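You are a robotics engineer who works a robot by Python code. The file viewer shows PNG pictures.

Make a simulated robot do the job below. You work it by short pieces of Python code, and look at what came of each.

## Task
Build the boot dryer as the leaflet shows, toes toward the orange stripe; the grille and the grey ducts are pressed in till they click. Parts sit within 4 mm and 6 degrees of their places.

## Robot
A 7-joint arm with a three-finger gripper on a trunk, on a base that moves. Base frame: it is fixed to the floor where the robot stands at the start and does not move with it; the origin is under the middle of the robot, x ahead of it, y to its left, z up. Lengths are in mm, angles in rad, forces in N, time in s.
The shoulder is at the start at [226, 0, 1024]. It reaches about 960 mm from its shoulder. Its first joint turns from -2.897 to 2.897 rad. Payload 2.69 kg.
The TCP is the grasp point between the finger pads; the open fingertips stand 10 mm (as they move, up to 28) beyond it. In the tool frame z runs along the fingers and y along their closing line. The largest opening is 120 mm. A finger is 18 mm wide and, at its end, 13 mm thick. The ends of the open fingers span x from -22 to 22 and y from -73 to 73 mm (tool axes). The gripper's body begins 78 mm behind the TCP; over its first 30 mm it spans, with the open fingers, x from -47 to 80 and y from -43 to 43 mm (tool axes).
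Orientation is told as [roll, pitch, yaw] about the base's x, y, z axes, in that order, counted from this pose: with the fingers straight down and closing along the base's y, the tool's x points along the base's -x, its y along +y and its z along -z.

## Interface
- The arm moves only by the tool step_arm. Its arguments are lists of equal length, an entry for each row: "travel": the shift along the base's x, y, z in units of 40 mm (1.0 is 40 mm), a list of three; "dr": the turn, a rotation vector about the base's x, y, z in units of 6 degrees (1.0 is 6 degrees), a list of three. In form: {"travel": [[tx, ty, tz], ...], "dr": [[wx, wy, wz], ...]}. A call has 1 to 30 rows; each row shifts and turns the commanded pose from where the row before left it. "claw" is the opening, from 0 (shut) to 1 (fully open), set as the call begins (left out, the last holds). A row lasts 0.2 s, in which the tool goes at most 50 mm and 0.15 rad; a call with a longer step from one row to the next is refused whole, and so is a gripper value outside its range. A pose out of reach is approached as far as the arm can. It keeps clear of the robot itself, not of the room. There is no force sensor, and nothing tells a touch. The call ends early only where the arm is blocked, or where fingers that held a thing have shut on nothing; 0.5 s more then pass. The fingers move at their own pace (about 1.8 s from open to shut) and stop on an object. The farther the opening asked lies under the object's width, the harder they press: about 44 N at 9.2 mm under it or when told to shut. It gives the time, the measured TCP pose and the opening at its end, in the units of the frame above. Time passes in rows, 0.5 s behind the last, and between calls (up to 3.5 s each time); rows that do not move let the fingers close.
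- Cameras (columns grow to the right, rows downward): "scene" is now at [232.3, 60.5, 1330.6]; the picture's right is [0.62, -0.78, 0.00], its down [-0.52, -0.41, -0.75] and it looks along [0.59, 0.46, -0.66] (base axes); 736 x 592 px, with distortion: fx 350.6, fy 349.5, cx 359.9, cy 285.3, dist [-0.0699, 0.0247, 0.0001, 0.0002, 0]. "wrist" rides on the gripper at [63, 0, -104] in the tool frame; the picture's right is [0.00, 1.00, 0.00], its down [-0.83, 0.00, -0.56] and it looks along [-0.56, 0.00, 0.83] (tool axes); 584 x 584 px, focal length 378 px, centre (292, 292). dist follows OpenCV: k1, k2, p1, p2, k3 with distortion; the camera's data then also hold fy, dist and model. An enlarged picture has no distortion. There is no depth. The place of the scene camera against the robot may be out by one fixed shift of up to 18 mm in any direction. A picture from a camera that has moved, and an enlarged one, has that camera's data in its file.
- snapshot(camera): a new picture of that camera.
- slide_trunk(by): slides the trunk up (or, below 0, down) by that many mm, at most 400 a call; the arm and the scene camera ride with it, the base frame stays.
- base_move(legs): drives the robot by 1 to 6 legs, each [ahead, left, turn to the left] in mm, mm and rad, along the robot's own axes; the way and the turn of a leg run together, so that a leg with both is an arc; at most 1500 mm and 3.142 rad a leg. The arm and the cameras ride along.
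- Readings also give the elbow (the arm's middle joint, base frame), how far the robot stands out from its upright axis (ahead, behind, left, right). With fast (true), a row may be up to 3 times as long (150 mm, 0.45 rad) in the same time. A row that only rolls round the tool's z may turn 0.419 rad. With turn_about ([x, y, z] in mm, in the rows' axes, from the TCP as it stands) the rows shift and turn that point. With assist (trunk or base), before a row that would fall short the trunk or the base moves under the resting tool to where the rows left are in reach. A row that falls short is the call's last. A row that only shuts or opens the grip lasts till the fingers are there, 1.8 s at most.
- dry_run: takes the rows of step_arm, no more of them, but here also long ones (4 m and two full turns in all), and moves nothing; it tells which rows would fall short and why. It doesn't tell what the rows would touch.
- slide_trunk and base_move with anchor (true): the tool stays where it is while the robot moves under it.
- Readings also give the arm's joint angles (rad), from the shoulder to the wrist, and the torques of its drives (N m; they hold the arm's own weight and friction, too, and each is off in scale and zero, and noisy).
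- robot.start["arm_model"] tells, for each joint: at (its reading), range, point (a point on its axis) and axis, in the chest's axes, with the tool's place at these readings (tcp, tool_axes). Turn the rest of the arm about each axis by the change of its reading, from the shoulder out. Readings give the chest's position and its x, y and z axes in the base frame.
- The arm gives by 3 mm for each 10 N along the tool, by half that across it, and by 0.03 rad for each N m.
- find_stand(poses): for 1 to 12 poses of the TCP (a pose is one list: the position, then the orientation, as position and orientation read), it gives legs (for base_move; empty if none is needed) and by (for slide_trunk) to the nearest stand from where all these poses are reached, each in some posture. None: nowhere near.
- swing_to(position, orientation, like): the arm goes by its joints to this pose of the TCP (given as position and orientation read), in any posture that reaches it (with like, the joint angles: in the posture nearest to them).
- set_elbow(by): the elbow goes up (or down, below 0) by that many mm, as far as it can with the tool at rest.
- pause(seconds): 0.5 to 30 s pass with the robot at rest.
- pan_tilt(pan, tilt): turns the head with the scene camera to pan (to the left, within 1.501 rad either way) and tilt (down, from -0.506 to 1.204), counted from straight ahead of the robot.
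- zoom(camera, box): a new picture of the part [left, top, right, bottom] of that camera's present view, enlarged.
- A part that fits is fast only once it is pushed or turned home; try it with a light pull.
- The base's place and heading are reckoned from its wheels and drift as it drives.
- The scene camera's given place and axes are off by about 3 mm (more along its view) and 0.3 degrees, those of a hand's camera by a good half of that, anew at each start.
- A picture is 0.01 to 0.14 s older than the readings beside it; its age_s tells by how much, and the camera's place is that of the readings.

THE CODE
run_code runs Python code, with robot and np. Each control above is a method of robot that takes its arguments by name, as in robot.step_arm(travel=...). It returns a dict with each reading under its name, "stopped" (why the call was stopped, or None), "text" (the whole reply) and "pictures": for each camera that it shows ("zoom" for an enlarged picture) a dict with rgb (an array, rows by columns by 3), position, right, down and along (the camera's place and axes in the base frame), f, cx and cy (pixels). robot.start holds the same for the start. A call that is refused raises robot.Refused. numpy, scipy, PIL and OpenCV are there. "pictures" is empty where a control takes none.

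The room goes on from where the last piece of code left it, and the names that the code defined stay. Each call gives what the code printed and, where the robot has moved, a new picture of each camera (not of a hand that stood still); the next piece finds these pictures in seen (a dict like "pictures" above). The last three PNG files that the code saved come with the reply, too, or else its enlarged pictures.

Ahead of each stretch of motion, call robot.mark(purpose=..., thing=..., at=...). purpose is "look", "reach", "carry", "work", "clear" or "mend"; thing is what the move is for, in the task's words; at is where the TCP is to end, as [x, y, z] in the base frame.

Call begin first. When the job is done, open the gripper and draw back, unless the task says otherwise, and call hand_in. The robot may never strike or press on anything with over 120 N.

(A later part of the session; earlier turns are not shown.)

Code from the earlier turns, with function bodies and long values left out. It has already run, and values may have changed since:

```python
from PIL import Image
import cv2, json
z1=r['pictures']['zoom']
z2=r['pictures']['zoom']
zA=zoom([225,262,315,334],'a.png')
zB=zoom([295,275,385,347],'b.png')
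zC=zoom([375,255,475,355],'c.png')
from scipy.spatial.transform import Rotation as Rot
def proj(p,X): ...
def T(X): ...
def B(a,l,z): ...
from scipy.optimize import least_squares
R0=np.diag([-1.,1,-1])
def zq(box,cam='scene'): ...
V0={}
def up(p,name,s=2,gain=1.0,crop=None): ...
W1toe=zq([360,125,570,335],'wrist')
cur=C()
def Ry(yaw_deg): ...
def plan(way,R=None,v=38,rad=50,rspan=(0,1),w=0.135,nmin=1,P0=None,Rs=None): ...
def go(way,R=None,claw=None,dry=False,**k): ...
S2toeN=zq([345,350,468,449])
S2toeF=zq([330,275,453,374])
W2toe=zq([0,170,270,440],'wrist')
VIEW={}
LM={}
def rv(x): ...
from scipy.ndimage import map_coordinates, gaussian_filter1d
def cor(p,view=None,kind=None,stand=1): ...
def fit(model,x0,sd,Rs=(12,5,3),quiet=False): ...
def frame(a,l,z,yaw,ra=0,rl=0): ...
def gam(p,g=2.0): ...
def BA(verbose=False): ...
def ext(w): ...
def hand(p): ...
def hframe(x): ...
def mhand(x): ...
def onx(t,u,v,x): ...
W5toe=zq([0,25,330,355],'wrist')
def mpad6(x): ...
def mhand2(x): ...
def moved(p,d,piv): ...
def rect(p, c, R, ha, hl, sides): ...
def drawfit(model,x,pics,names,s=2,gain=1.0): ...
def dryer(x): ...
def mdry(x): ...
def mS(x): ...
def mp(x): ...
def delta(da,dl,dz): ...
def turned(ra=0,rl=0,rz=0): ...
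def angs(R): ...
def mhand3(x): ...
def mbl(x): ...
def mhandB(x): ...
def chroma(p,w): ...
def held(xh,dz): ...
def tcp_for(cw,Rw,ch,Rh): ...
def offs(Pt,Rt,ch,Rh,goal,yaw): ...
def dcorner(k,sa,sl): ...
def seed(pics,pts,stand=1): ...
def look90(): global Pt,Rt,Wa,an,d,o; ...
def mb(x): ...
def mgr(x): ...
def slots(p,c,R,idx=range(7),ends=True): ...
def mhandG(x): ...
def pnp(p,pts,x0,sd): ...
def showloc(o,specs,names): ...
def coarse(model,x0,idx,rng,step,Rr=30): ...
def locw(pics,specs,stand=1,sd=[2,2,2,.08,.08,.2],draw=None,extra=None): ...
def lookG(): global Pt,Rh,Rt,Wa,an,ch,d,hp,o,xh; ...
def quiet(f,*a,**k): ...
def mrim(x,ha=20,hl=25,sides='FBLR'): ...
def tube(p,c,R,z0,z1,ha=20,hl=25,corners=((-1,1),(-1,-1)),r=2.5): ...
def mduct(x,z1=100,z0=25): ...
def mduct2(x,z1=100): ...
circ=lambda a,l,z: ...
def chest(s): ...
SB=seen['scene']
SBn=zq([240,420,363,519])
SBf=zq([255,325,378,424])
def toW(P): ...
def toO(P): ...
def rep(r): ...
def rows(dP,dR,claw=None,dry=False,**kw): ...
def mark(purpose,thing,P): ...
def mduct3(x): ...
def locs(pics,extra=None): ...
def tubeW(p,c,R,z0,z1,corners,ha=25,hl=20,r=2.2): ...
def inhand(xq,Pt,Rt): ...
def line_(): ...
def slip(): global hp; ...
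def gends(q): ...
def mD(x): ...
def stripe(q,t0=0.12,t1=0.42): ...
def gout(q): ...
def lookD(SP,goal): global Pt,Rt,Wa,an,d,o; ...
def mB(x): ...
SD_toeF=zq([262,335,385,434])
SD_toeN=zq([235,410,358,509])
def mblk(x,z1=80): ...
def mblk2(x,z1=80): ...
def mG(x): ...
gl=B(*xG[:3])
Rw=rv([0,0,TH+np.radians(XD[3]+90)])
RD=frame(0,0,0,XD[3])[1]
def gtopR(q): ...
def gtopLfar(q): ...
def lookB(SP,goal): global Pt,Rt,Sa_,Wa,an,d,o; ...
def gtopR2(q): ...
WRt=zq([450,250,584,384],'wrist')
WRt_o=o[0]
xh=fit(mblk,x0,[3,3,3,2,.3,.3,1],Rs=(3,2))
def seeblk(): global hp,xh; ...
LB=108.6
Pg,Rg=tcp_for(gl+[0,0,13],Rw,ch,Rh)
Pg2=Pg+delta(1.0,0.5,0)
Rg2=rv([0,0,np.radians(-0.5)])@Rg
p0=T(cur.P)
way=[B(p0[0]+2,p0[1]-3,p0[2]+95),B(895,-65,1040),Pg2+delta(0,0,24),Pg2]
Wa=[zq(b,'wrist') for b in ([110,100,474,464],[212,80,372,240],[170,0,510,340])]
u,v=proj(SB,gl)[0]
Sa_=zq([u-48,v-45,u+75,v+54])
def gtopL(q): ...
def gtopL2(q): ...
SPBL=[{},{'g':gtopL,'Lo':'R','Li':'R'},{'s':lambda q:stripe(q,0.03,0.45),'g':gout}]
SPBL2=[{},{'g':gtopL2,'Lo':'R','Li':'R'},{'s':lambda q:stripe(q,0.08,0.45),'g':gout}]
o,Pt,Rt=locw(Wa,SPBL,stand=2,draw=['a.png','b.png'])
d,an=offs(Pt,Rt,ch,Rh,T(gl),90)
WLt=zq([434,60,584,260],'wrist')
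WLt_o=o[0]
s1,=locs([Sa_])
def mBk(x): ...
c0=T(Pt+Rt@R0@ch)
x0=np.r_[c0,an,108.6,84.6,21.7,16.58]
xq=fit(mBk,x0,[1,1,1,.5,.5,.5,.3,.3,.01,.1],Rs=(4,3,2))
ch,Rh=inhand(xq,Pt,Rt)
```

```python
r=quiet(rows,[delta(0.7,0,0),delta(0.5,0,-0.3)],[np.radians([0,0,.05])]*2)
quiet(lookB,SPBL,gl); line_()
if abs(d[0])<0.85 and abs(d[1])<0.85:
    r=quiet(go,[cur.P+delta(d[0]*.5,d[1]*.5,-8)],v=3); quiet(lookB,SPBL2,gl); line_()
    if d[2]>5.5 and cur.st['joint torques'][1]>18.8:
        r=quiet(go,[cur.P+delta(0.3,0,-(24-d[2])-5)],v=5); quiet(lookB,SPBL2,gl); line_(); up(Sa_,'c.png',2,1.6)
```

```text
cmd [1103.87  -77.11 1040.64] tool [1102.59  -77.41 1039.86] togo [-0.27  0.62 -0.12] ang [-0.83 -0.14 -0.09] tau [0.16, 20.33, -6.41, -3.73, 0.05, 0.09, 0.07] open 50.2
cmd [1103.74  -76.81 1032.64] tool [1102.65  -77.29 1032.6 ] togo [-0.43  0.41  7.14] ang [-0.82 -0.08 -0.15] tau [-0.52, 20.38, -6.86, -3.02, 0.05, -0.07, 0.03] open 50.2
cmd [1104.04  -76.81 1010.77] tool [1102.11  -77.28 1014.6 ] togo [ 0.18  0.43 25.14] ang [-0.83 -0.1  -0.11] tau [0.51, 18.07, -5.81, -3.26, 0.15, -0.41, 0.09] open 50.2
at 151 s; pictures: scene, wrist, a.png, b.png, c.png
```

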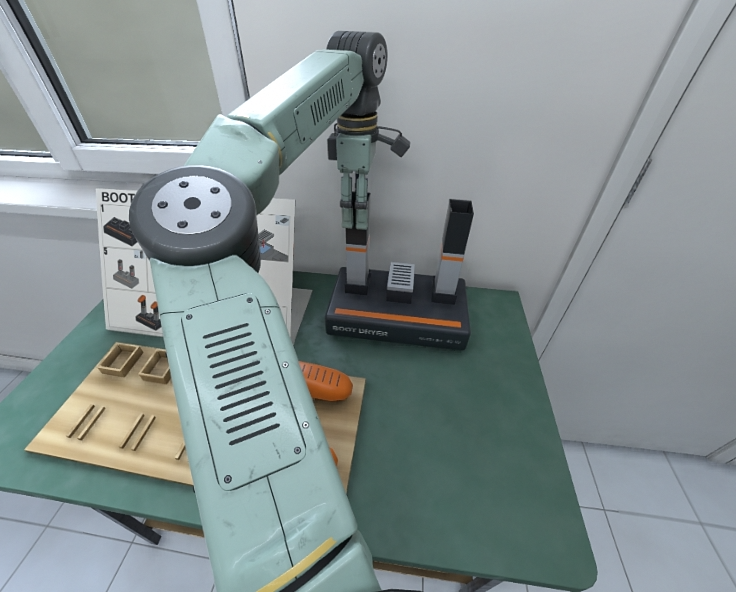

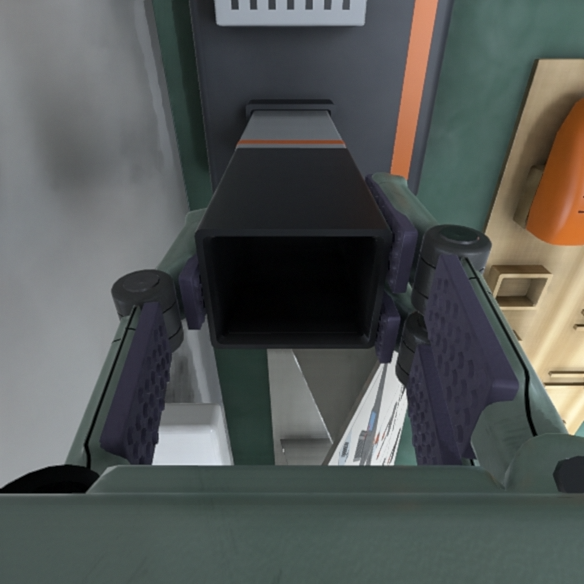

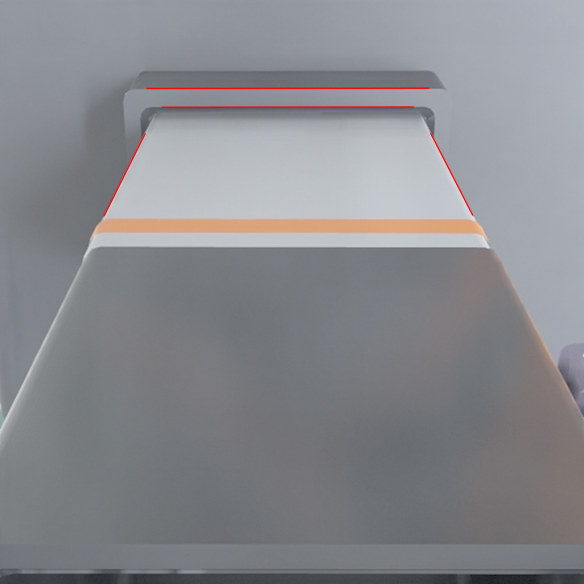

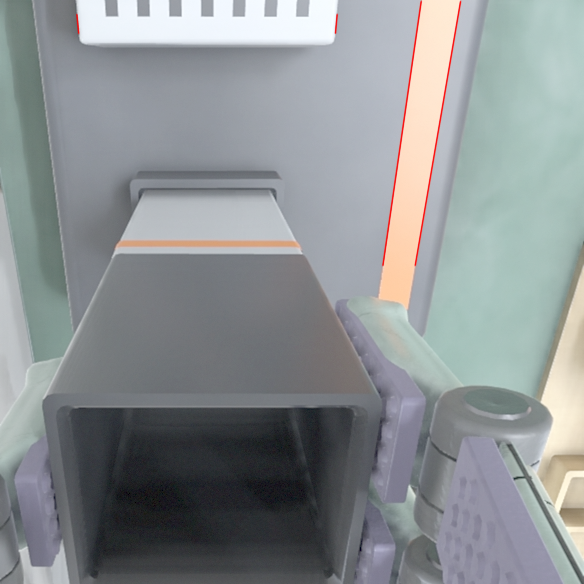

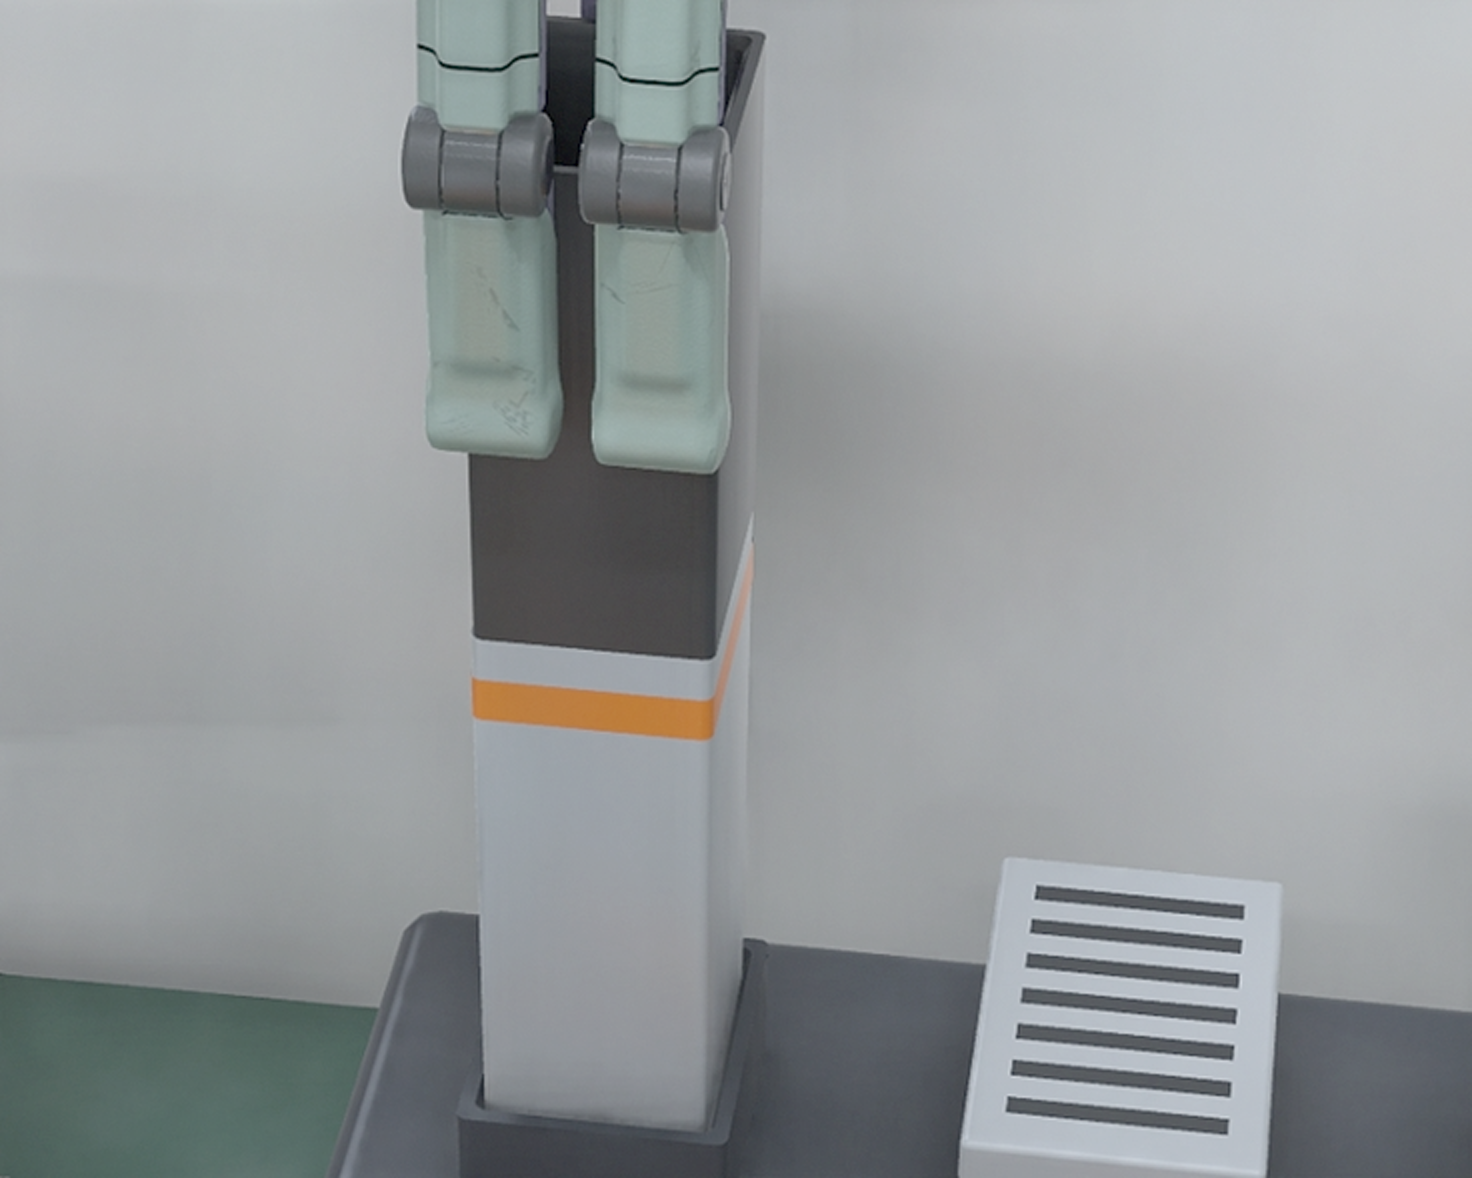

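```python
WLt2=zq([434,100,584,260],'wrist'); WLt2_o=o[0]; WLt2_raw0=Wa[0]
up(SD_toeF,'a.png',2,1.2); up(SD_toeN,'b.png',2,1.2); up(WLt,'c.png',2,1.2)
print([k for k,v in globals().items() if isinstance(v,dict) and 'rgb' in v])
print({k:T(v) for k,v in LM.items() if k[0] in 'NF' and len(k)<=4})
```

```text
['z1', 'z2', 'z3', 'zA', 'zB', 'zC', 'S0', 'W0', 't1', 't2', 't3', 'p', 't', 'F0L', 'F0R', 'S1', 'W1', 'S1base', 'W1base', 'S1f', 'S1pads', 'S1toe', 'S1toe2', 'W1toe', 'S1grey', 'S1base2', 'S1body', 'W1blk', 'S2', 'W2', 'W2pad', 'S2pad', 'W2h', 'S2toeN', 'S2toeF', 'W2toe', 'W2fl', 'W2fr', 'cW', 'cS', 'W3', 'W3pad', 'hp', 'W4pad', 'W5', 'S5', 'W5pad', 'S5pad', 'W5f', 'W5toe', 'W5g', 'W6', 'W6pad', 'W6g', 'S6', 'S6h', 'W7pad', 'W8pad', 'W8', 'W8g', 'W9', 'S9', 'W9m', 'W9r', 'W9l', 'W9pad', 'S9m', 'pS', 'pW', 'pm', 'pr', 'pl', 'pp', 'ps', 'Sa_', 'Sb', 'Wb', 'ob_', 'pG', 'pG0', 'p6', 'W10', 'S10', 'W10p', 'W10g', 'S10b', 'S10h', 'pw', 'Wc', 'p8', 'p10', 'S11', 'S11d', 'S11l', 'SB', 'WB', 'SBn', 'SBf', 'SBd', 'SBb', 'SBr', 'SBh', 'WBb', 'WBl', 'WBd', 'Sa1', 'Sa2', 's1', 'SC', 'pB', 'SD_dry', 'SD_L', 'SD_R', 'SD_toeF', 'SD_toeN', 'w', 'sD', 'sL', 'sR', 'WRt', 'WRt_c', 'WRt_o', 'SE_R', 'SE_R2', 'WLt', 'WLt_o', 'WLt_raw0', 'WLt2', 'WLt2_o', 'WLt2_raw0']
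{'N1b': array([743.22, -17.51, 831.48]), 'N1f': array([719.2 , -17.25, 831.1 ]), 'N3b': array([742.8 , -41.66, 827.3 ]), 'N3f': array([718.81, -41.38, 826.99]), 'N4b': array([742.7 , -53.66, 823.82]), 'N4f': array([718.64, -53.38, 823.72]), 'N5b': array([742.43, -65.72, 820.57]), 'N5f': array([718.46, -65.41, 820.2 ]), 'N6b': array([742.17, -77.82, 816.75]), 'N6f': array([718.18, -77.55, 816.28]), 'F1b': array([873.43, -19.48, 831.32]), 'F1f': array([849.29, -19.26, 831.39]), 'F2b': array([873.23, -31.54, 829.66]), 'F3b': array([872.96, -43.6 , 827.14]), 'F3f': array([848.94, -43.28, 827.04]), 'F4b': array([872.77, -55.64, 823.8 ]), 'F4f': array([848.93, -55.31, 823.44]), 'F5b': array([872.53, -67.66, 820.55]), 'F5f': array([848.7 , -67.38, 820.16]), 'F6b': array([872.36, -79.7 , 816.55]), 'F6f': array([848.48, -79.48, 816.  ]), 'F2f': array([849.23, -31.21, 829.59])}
at 151 s; pictures: a.png, b.png, c.png
```

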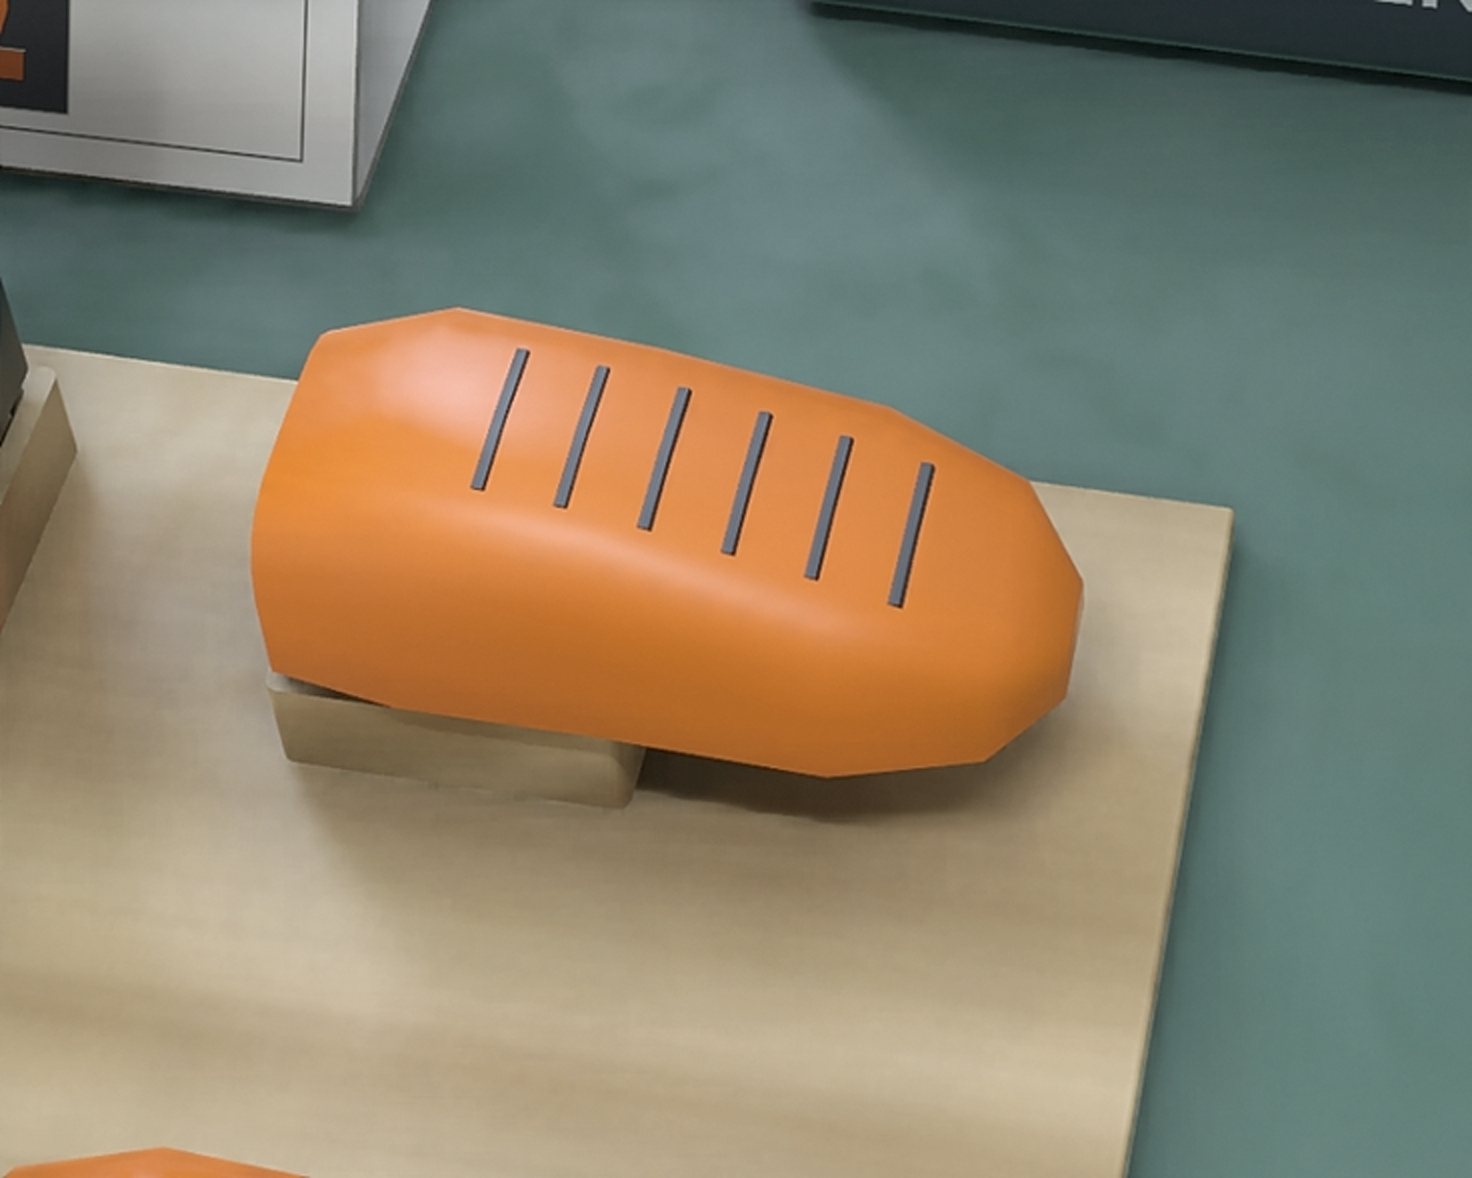

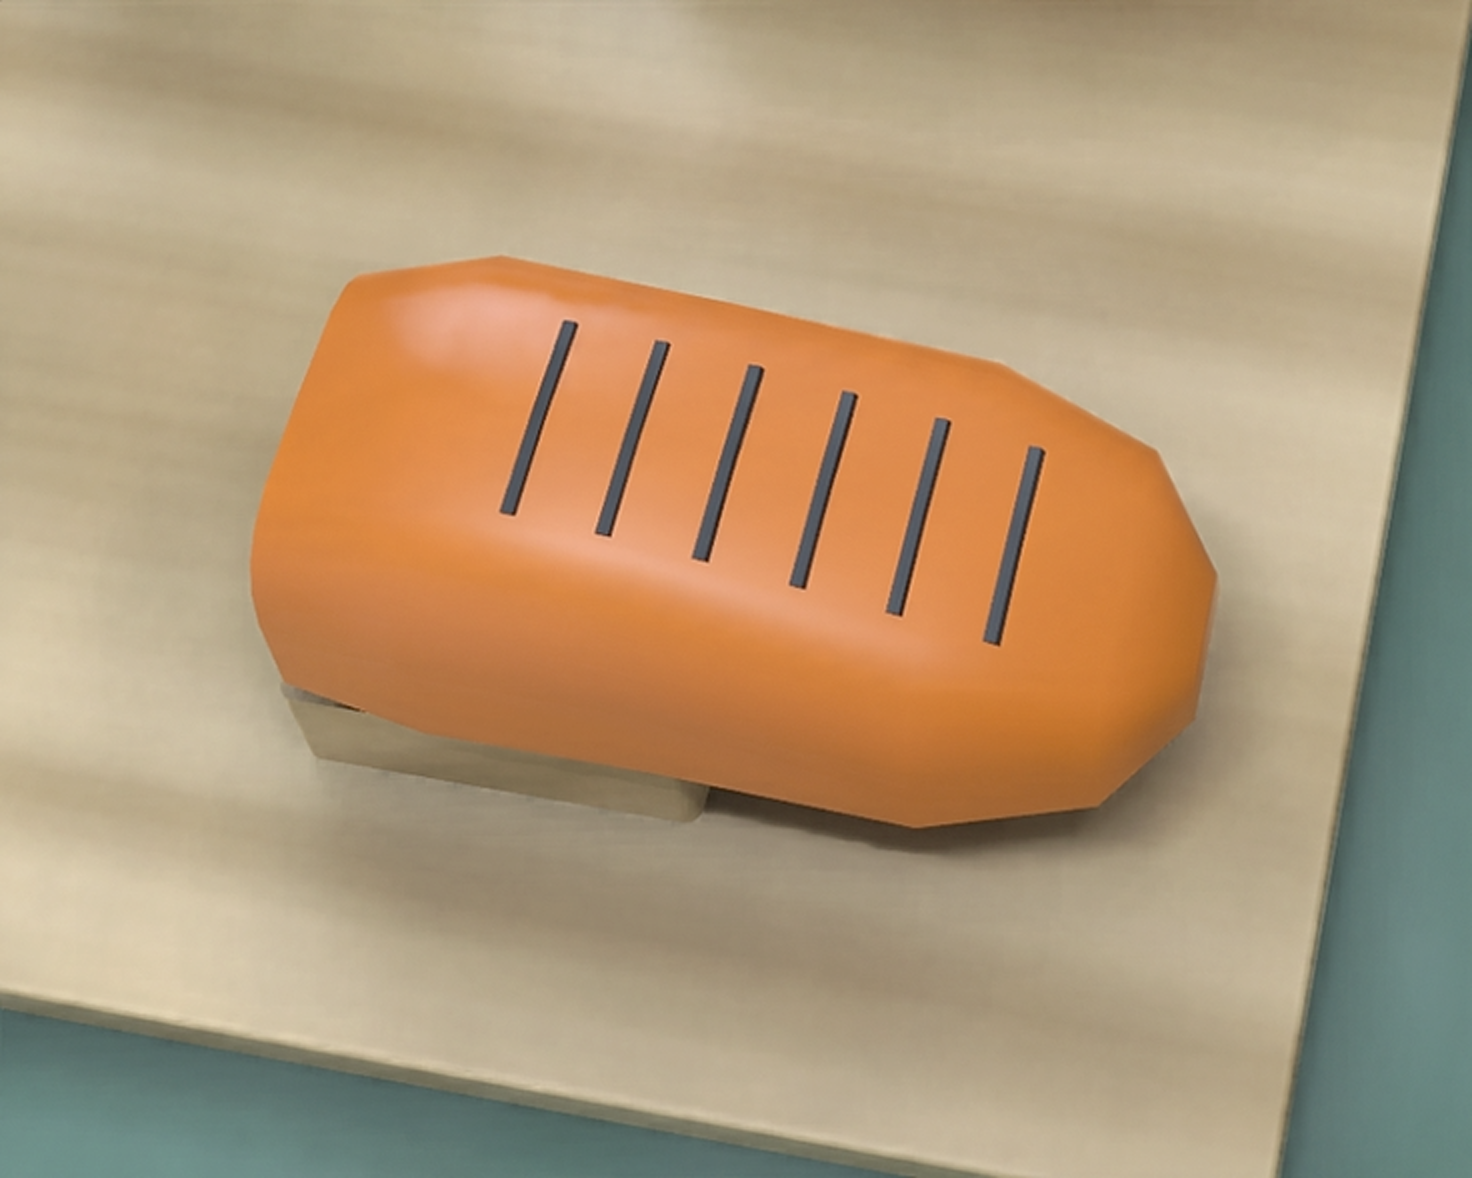

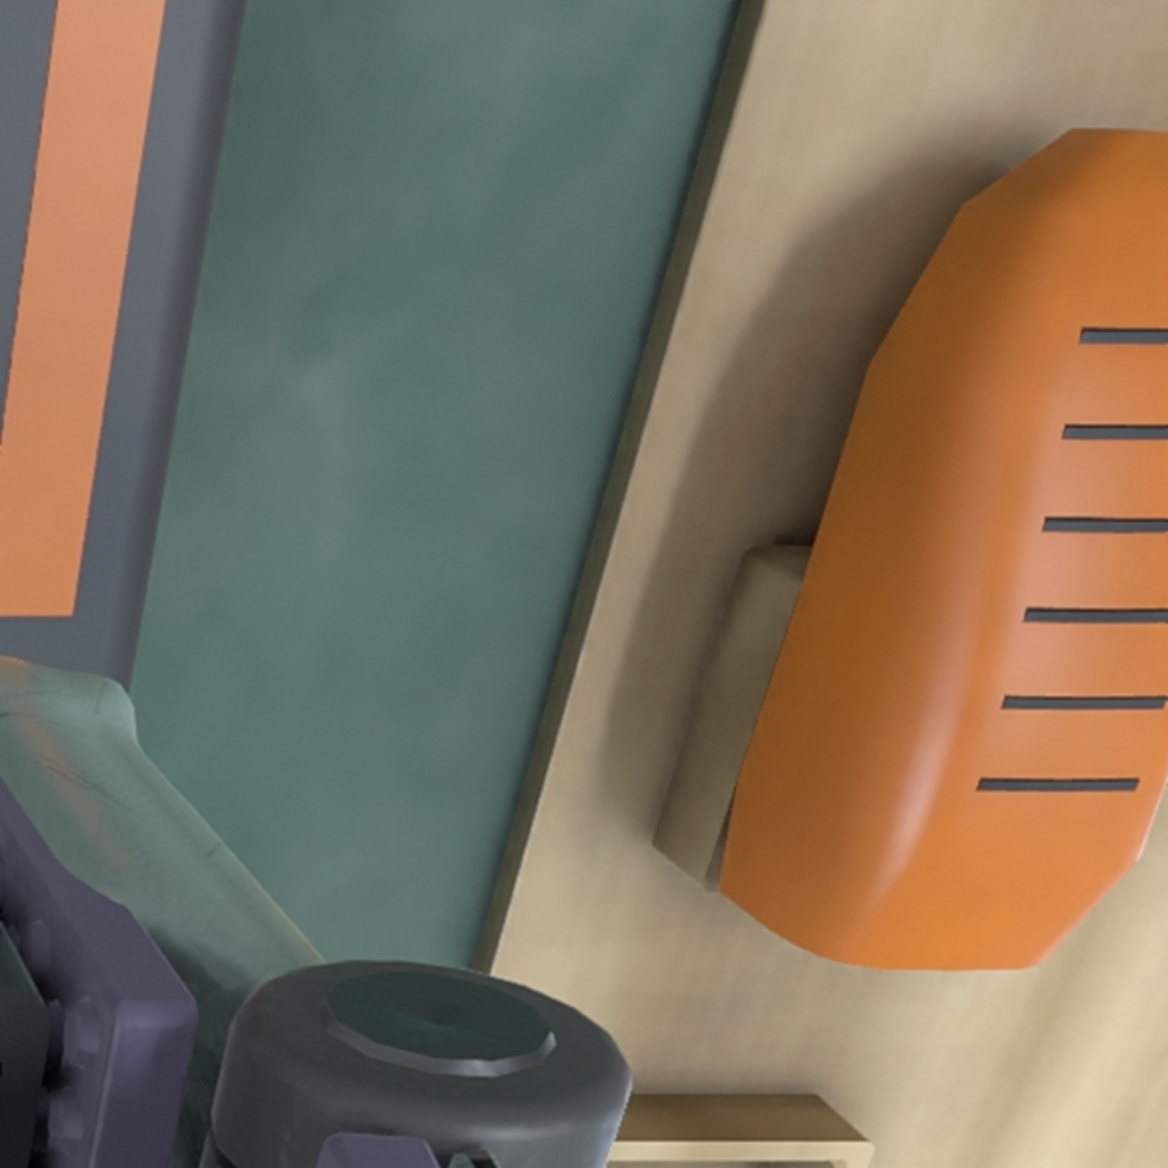

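```python
def sheet(ps,name,gain=1.3):
    ims=[]
    for p in ps:
        im=(255*(np.asarray(p['rgb'])/255.)**(1/gain)).astype(np.uint8);c=np.zeros((592,736,3),np.uint8);c[:im.shape[0],:im.shape[1]]=im;ims.append(c)
    while len(ims)%2: ims.append(np.zeros_like(ims[0]))
    Image.fromarray(np.vstack([np.hstack(ims[i:i+2]) for i in range(0,len(ims),2)])).save(name)
sheet([S2toeN,S2toeF,W1toe,W2toe],'a.png'); sheet([W5toe,WRt,WLt2,zC],'b.png'); sheet([zA,zB,z1,z2],'c.png')
print(VIEW.keys(), V0.keys())
```

```text
dict_keys(['S0', 'S', 'W1', 'W2', 'W3', 'W5', 'W6', 'W9', 'W10', 'W8', 'SB', 'WB']) dict_keys(['pads', 'blk', 'grey', 'black', 'toes', 'base'])
at 151 s; pictures: a.png, b.png, c.png
```

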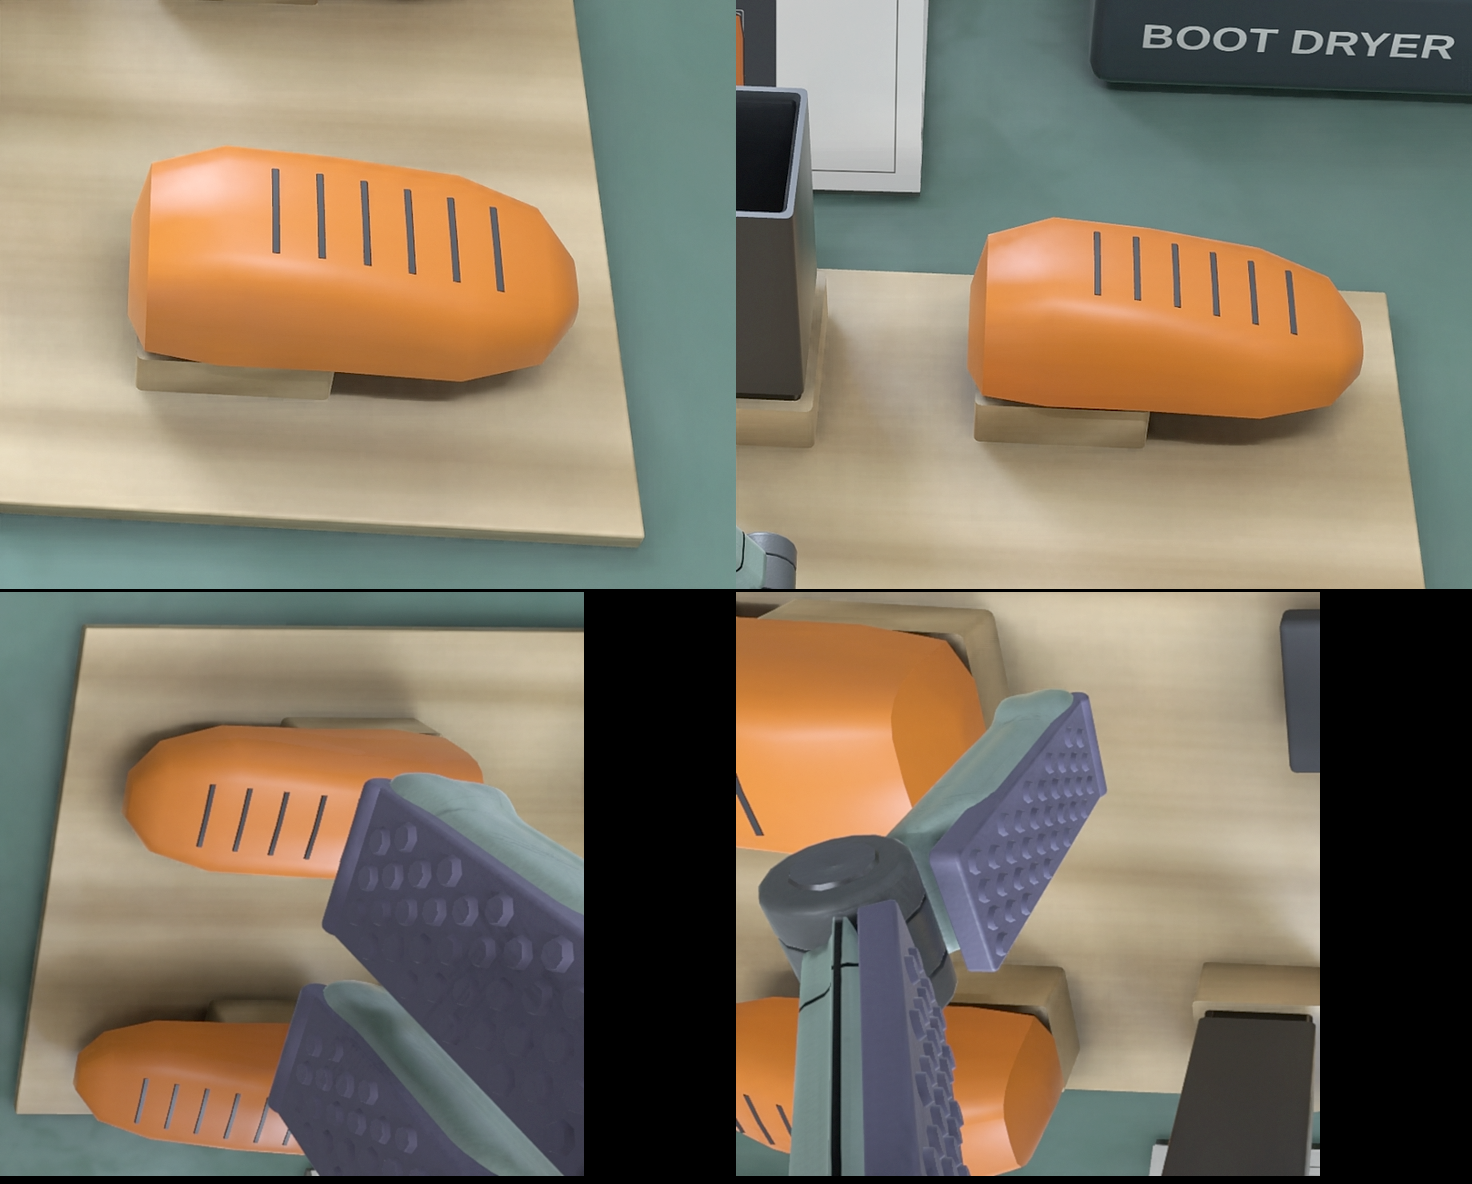

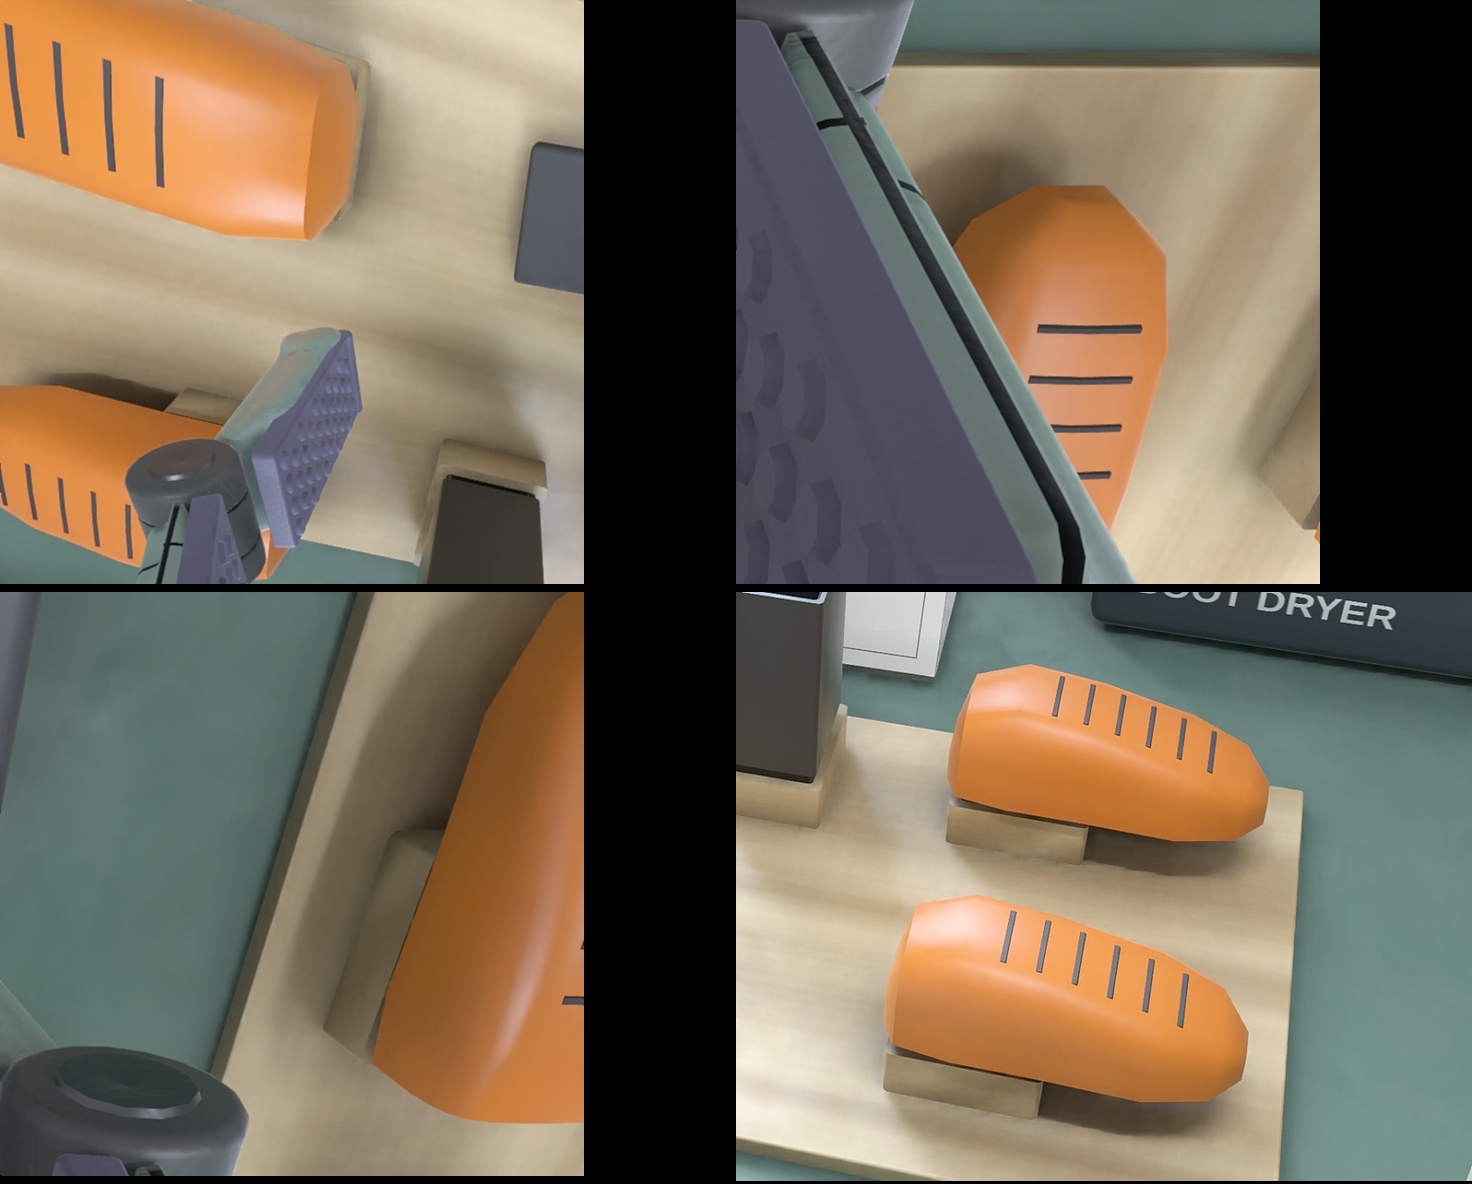

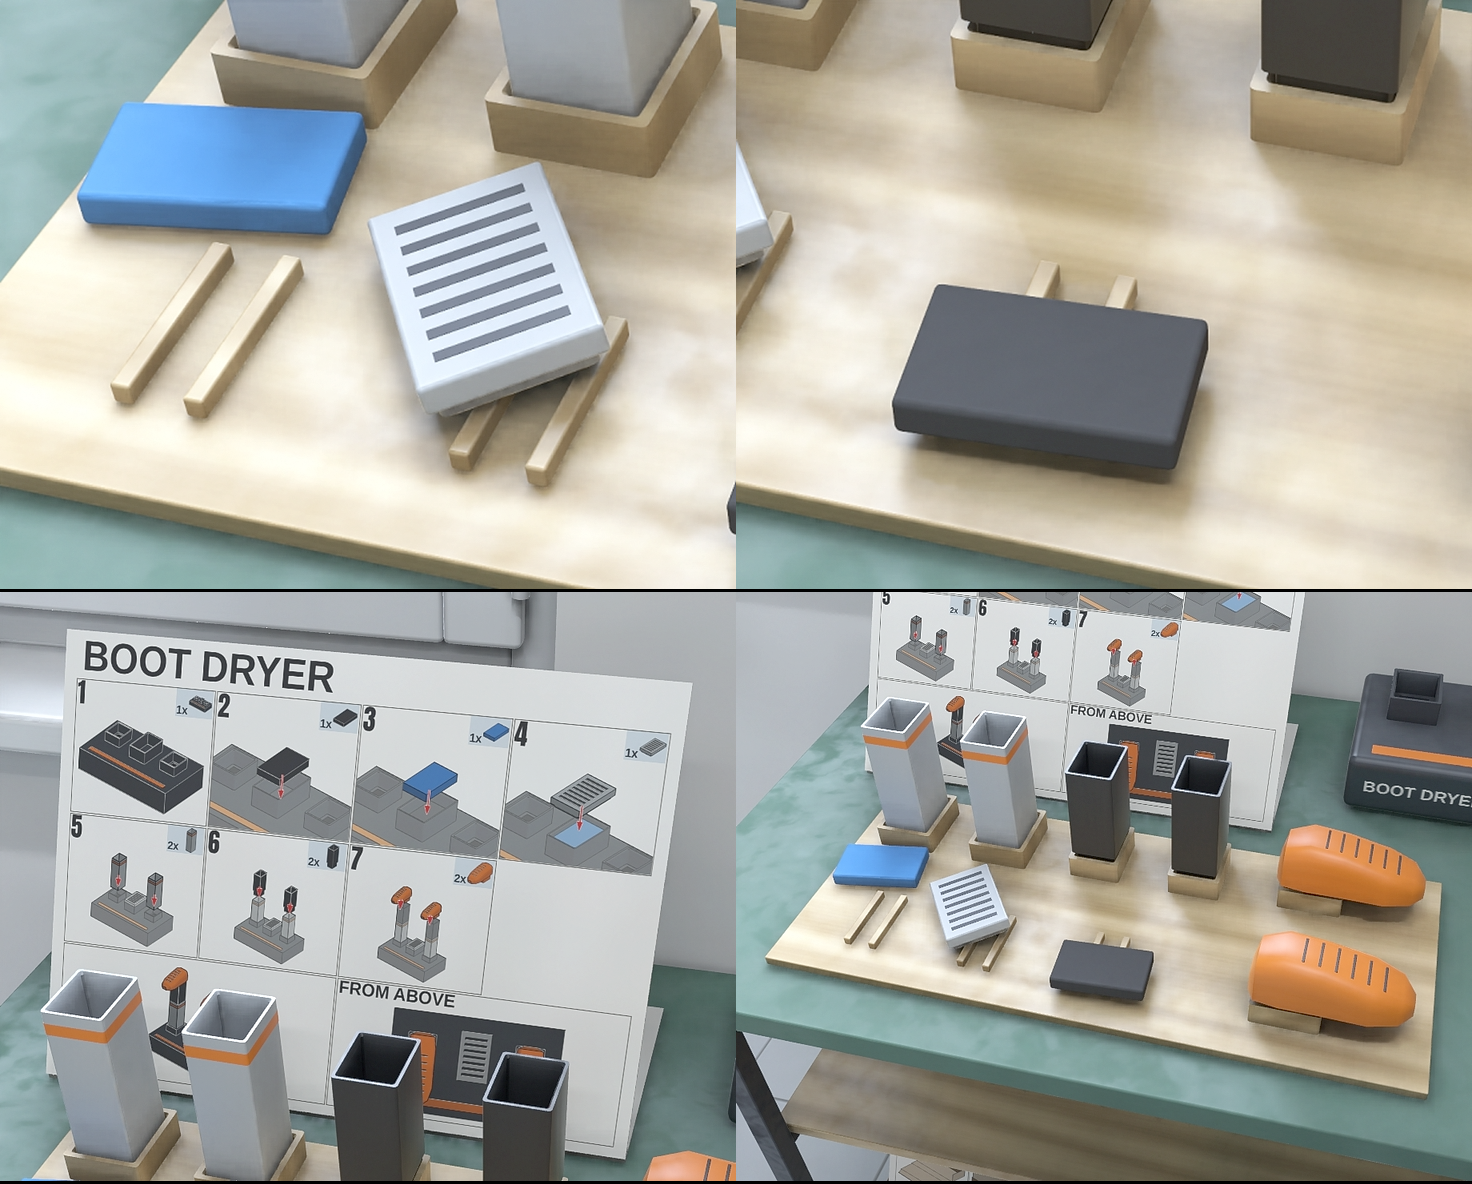

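```python
from scipy.spatial import ConvexHull
def samepose(p,ref):
    q=cor(p,kind='w',stand=2)
    for k in ('position','right','down','along'): q[k]=ref[k]
    return q
def osil(p,step=4):
    im=np.asarray(p['rgb'],float); s=(im[:,:,0]-im[:,:,1])/(im[:,:,0]+10)
    m=(s>0.235)|((im[:,:,0]>215)&(im[:,:,0]-im[:,:,1]>38))
    m=cv2.morphologyEx(m.astype(np.uint8),cv2.MORPH_OPEN,np.ones((3,3)))
    cs_,_=cv2.findContours(m,cv2.RETR_EXTERNAL,cv2.CHAIN_APPROX_NONE)
    out=[];g=im[:,:,0]-im[:,:,1]
    for c in cs_:
        if cv2.contourArea(c)<1500: continue
        c=c[:,0].astype(float)+.5;H,W=m.shape
        t=np.roll(c,-4,0)-np.roll(c,4,0);t/=np.linalg.norm(t,axis=1)[:,None]+1e-9;nn=np.c_[-t[:,1],t[:,0]]
        ok=(c[:,0]>6)&(c[:,0]<W-6)&(c[:,1]>6)&(c[:,1]<H-6);c=c[ok][::step];nn=nn[ok][::step]
        ss=np.arange(-3,3.01,.25);G=c[:,None]+ss[None,:,None]*nn[:,None]-.5
        pr=map_coordinates(g,[G[...,1],G[...,0]],order=1);gr_=np.abs(gaussian_filter1d(pr,3,axis=1,order=1,mode='nearest'))
        out.append(c+ss[gr_.argmax(1)][:,None]*nn)
    return np.vstack(out)
th_=np.linspace(0,np.pi,41)
def toepts(S):
    n=S[21];P=[]
    for i in range(7):
        x,w_,h=S[3*i:3*i+3];P.append(np.c_[np.full(41,x),w_*np.sign(np.cos(th_))*np.abs(np.cos(th_))**(2/n),h*np.abs(np.sin(th_))**(2/n)])
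    return np.vstack(P)
def sdist(p,P,pts):
    h=ConvexHull(proj(p,P));return (pts@h.equations[:,:2].T+h.equations[:,2]).max(1)
TV=[(cor(S2toeN,'S'),'N'),(cor(S2toeF,'S'),'F'),(cor(SBn,'SB'),'N'),(cor(SBf,'SB'),'F'),(cor(zC,'S0'),'NF'),(cor(W1toe,'W1'),'NF'),(cor(W2toe,'W2'),'NF'),(cor(W5toe,'W5'),'NF'),(samepose(WLt,WLt_o),'F'),(samepose(WRt,WRt_o),'F'),(samepose(WLt2,WLt2_o),'F')]
SIL=[osil(p) for p,_ in TV]
# toe frame: origin under slot 1 centre, x to the tip
def toeframe(k,z0):
    c1=T((LM[k+'1b']+LM[k+'1f'])/2);c6=T((LM[k+'6b']+LM[k+'6f'])/2);return np.r_[c1[:2],z0,np.degrees(np.arctan2(c6[1]-c1[1],c6[0]-c1[0]))]
print(toeframe('N',789),toeframe('F',789))
S0_=np.array([-37,12,22, -32,21,35, -12,25,42, 20,26,39, 56,26,29, 78,19,21, 88,8,13, 3.0])
def resid(v,sel=None,full=False):
    P=toepts(v[:22]);out=[]
    W_={}
    for i,k in enumerate('NF'):
        f=toeframe(k,v[22]);f[0]+=v[23+i];c,R=frame(*f);W_[k]=P@R.T+c
    for j,((p,ks),pts) in enumerate(zip(TV,SIL)):
        q=pts if sel is None else pts[sel[j]]
        D=np.stack([sdist(p,W_[k],q-v[25+2*j:27+2*j]) for k in ks]);out.append(D[np.abs(D).argmin(0),np.arange(len(q))])
    return out if full else np.r_[np.concatenate(out),(v[:22]-S0_)*0.1,v[23:25]*5,v[25:]*2]
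v=np.r_[S0_,789,0,0,np.zeros(2*len(TV))]
for thr in (20,8,3,2):
    sel=[np.abs(e)<thr for e in resid(v,None,True)]
    v=least_squares(resid,v,args=(sel,),loss='soft_l1',max_nfev=25).x
    print(thr,[int(s.sum()) for s in sel],[len(s) for s in sel])
print(v[:21].reshape(7,3),v[21:25],v[25:]); print([round(float(np.std(e)),2) for e in resid(v,sel,True)])
TS=v[:22].copy(); vT=v.copy()
```

```text
[731.21 -17.38 789.   -90.98] [861.36 -19.37 789.   -90.9 ]
20 [283, 245, 298, 276, 418, 331, 242, 258, 171, 155, 175] [283, 245, 298, 326, 418, 402, 340, 296, 402, 297, 183]
8 [283, 245, 298, 255, 418, 296, 190, 250, 171, 132, 175] [283, 245, 298, 326, 418, 402, 340, 296, 402, 297, 183]
3 [283, 245, 298, 251, 418, 283, 175, 247, 171, 130, 173] [283, 245, 298, 326, 418, 402, 340, 296, 402, 297, 183]
2 [283, 245, 294, 250, 418, 281, 168, 247, 171, 129, 171] [283, 245, 298, 326, 418, 402, 340, 296, 402, 297, 183]
[[-37.97  12.09  16.2 ]
 [-32.94  22.11  33.99]
 [-13.38  24.84  42.25]
 [ 17.52  25.01  38.25]
 [ 52.65  25.87  28.21]
 [ 74.11  20.03  20.15]
 [ 84.02   8.05  10.5 ]] [  3.96 791.4   -0.01  -0.16] [-0.28  0.11 -0.25 -0.1  -0.44  0.14 -0.4  -0.06 -0.39  0.09  0.16  0.05
  0.48  0.33  0.23  0.02  1.07 -2.48  1.2  -1.32 -0.14 -4.46]
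[0.34, 0.3, 0.45, 0.4, 0.32, 0.41, 0.58, 0.35, 0.36, 0.32, 0.52]
at 151 s; pictures: none, as the robot has not moved
```

```python
TS[0:21:3]+=8.0
TF={}
for i,k in enumerate('NF'):
    f=toeframe(k,vT[22]);f[0]+=vT[23+i];c,R=frame(*f);TF[k]=np.r_[T(c-8*R[:,0]),f[3]]
print(TF)
hv=[(gam(cor(S2toeN,'S'),1.8),'N'),(gam(cor(S2toeF,'S'),1.8),'F'),(gam(cor(SBn,'SB'),1.8),'N'),(gam(cor(zC,'S0'),1.8),'N'),(gam(cor(zC,'S0'),1.8),'F')]
def mH(x):
    E=[]
    for p,k in hv:
        c,R=frame(TF[k][0],TF[k][1]+x[0],767.4,TF[k][3]+90)
        E+=tubeW(p,c,R,2,9,[(-1,1),(-1,-1)],x[1],x[2],2)+rect(p,c,R,x[1],x[2],[('F',.2,.85)])
    return E
x0=coarse(mH,[0,23,28],[0,1,2],[3,3,3],[.2,.2,.2]); xH=fit(mH,x0,[2,2,2],Rs=(3,2)); drawfit(mH,xH,[hv[0][0]],['a.png'],2)
print([j['range'] for j in robot.start['arm_model']['joints']] if 'joints' in robot.start['arm_model'] else robot.start['arm_model'])
def dryseq(seq):
    P=cur.P;R=cur.R;dP=[];dR=[]
    for (a_,l_,z_,y_) in seq:
        P2=B(a_,l_,z_);R2=Ry(y_);dP.append(P2-P);dR.append(Rot.from_matrix(R2@R.T).as_rotvec());P,R=P2,R2
    rows(dP,dR,dry=True)
dryseq([(1104,-77,1090,89),(950,-60,1050,89),(861,-23,900,89),(861,-23,813,89),(861,-23,900,89),(990,-170,1090,20),(1088,-262,1102,-.6),(1088,-262,1048,-.6),(1088,-262,1115,-.6),(960,-220,1100,20),(731,-21,900,89),(731,-21,813,89),(731,-21,900,89),(950,-75,1090,20),(1090,-78,1102,-.6),(1090,-78,1048,-.6),(1090,-78,1115,-.6),(900,-78,1130,-.6)])
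```

```text
{'N': array([731.33,  -9.38, 791.4 , -90.98]), 'F': array([861.32, -11.37, 791.4 , -90.9 ])}
x [-0.17 22.8  27.1 ] 
 edges [(8, -0.1), (8, -0.2), (8, -0.1), (8, -0.3), (8, -0.2), (8, -0.1), (8, 1.2), (3, 0.2), (8, 0.2), (8, -0.2), (8, 0.2), (8, -0.7), (8, -0.3), (8, 0.1), (8, -0.9)]
{'at': [-0.2878, 1.8675, 0.86115, 2.0539, 0.92363, 1.99962, 1.11928], 'range': [[-2.86234, 2.86234], [-1.15192, 2.16421], [-2.56563, 2.56563], [0.03491, 2.56563], [-2.86234, 2.86234], [-2.00713, 2.00713], [-3.00197, 3.00197]], 'point': [[100.0, 0.0, 100.0], [100.0, 0.0, 0.0], [199.0, 29.3, 31.6], [431.3, 70.1, 127.3], [414.7, -28.4, 194.5], [317.5, -228.7, 296.3], [317.5, -228.7, 226.3]], 'axis': [[0.0, 0.0, -1.0], [0.2838, -0.9589, 0.0], [0.917, 0.2714, 0.2924], [0.3976, -0.5619, -0.7254], [-0.3971, -0.8181, 0.4159], [0.8996, -0.4366, 0.0002], [0.0001, -0.0003, -1.0]], 'slides': [False, False, False, False, False, False, False], 'tcp': [317.5, -228.8, 60.9], 'tool_axes': [[-1.0, 0.0002, -0.0001], [0.0002, 1.0, -0.0003], [0.0001, -0.0003, -1.0]]}
18 every row is in reach
at 151 s; pictures: scene, wrist, a.png
```

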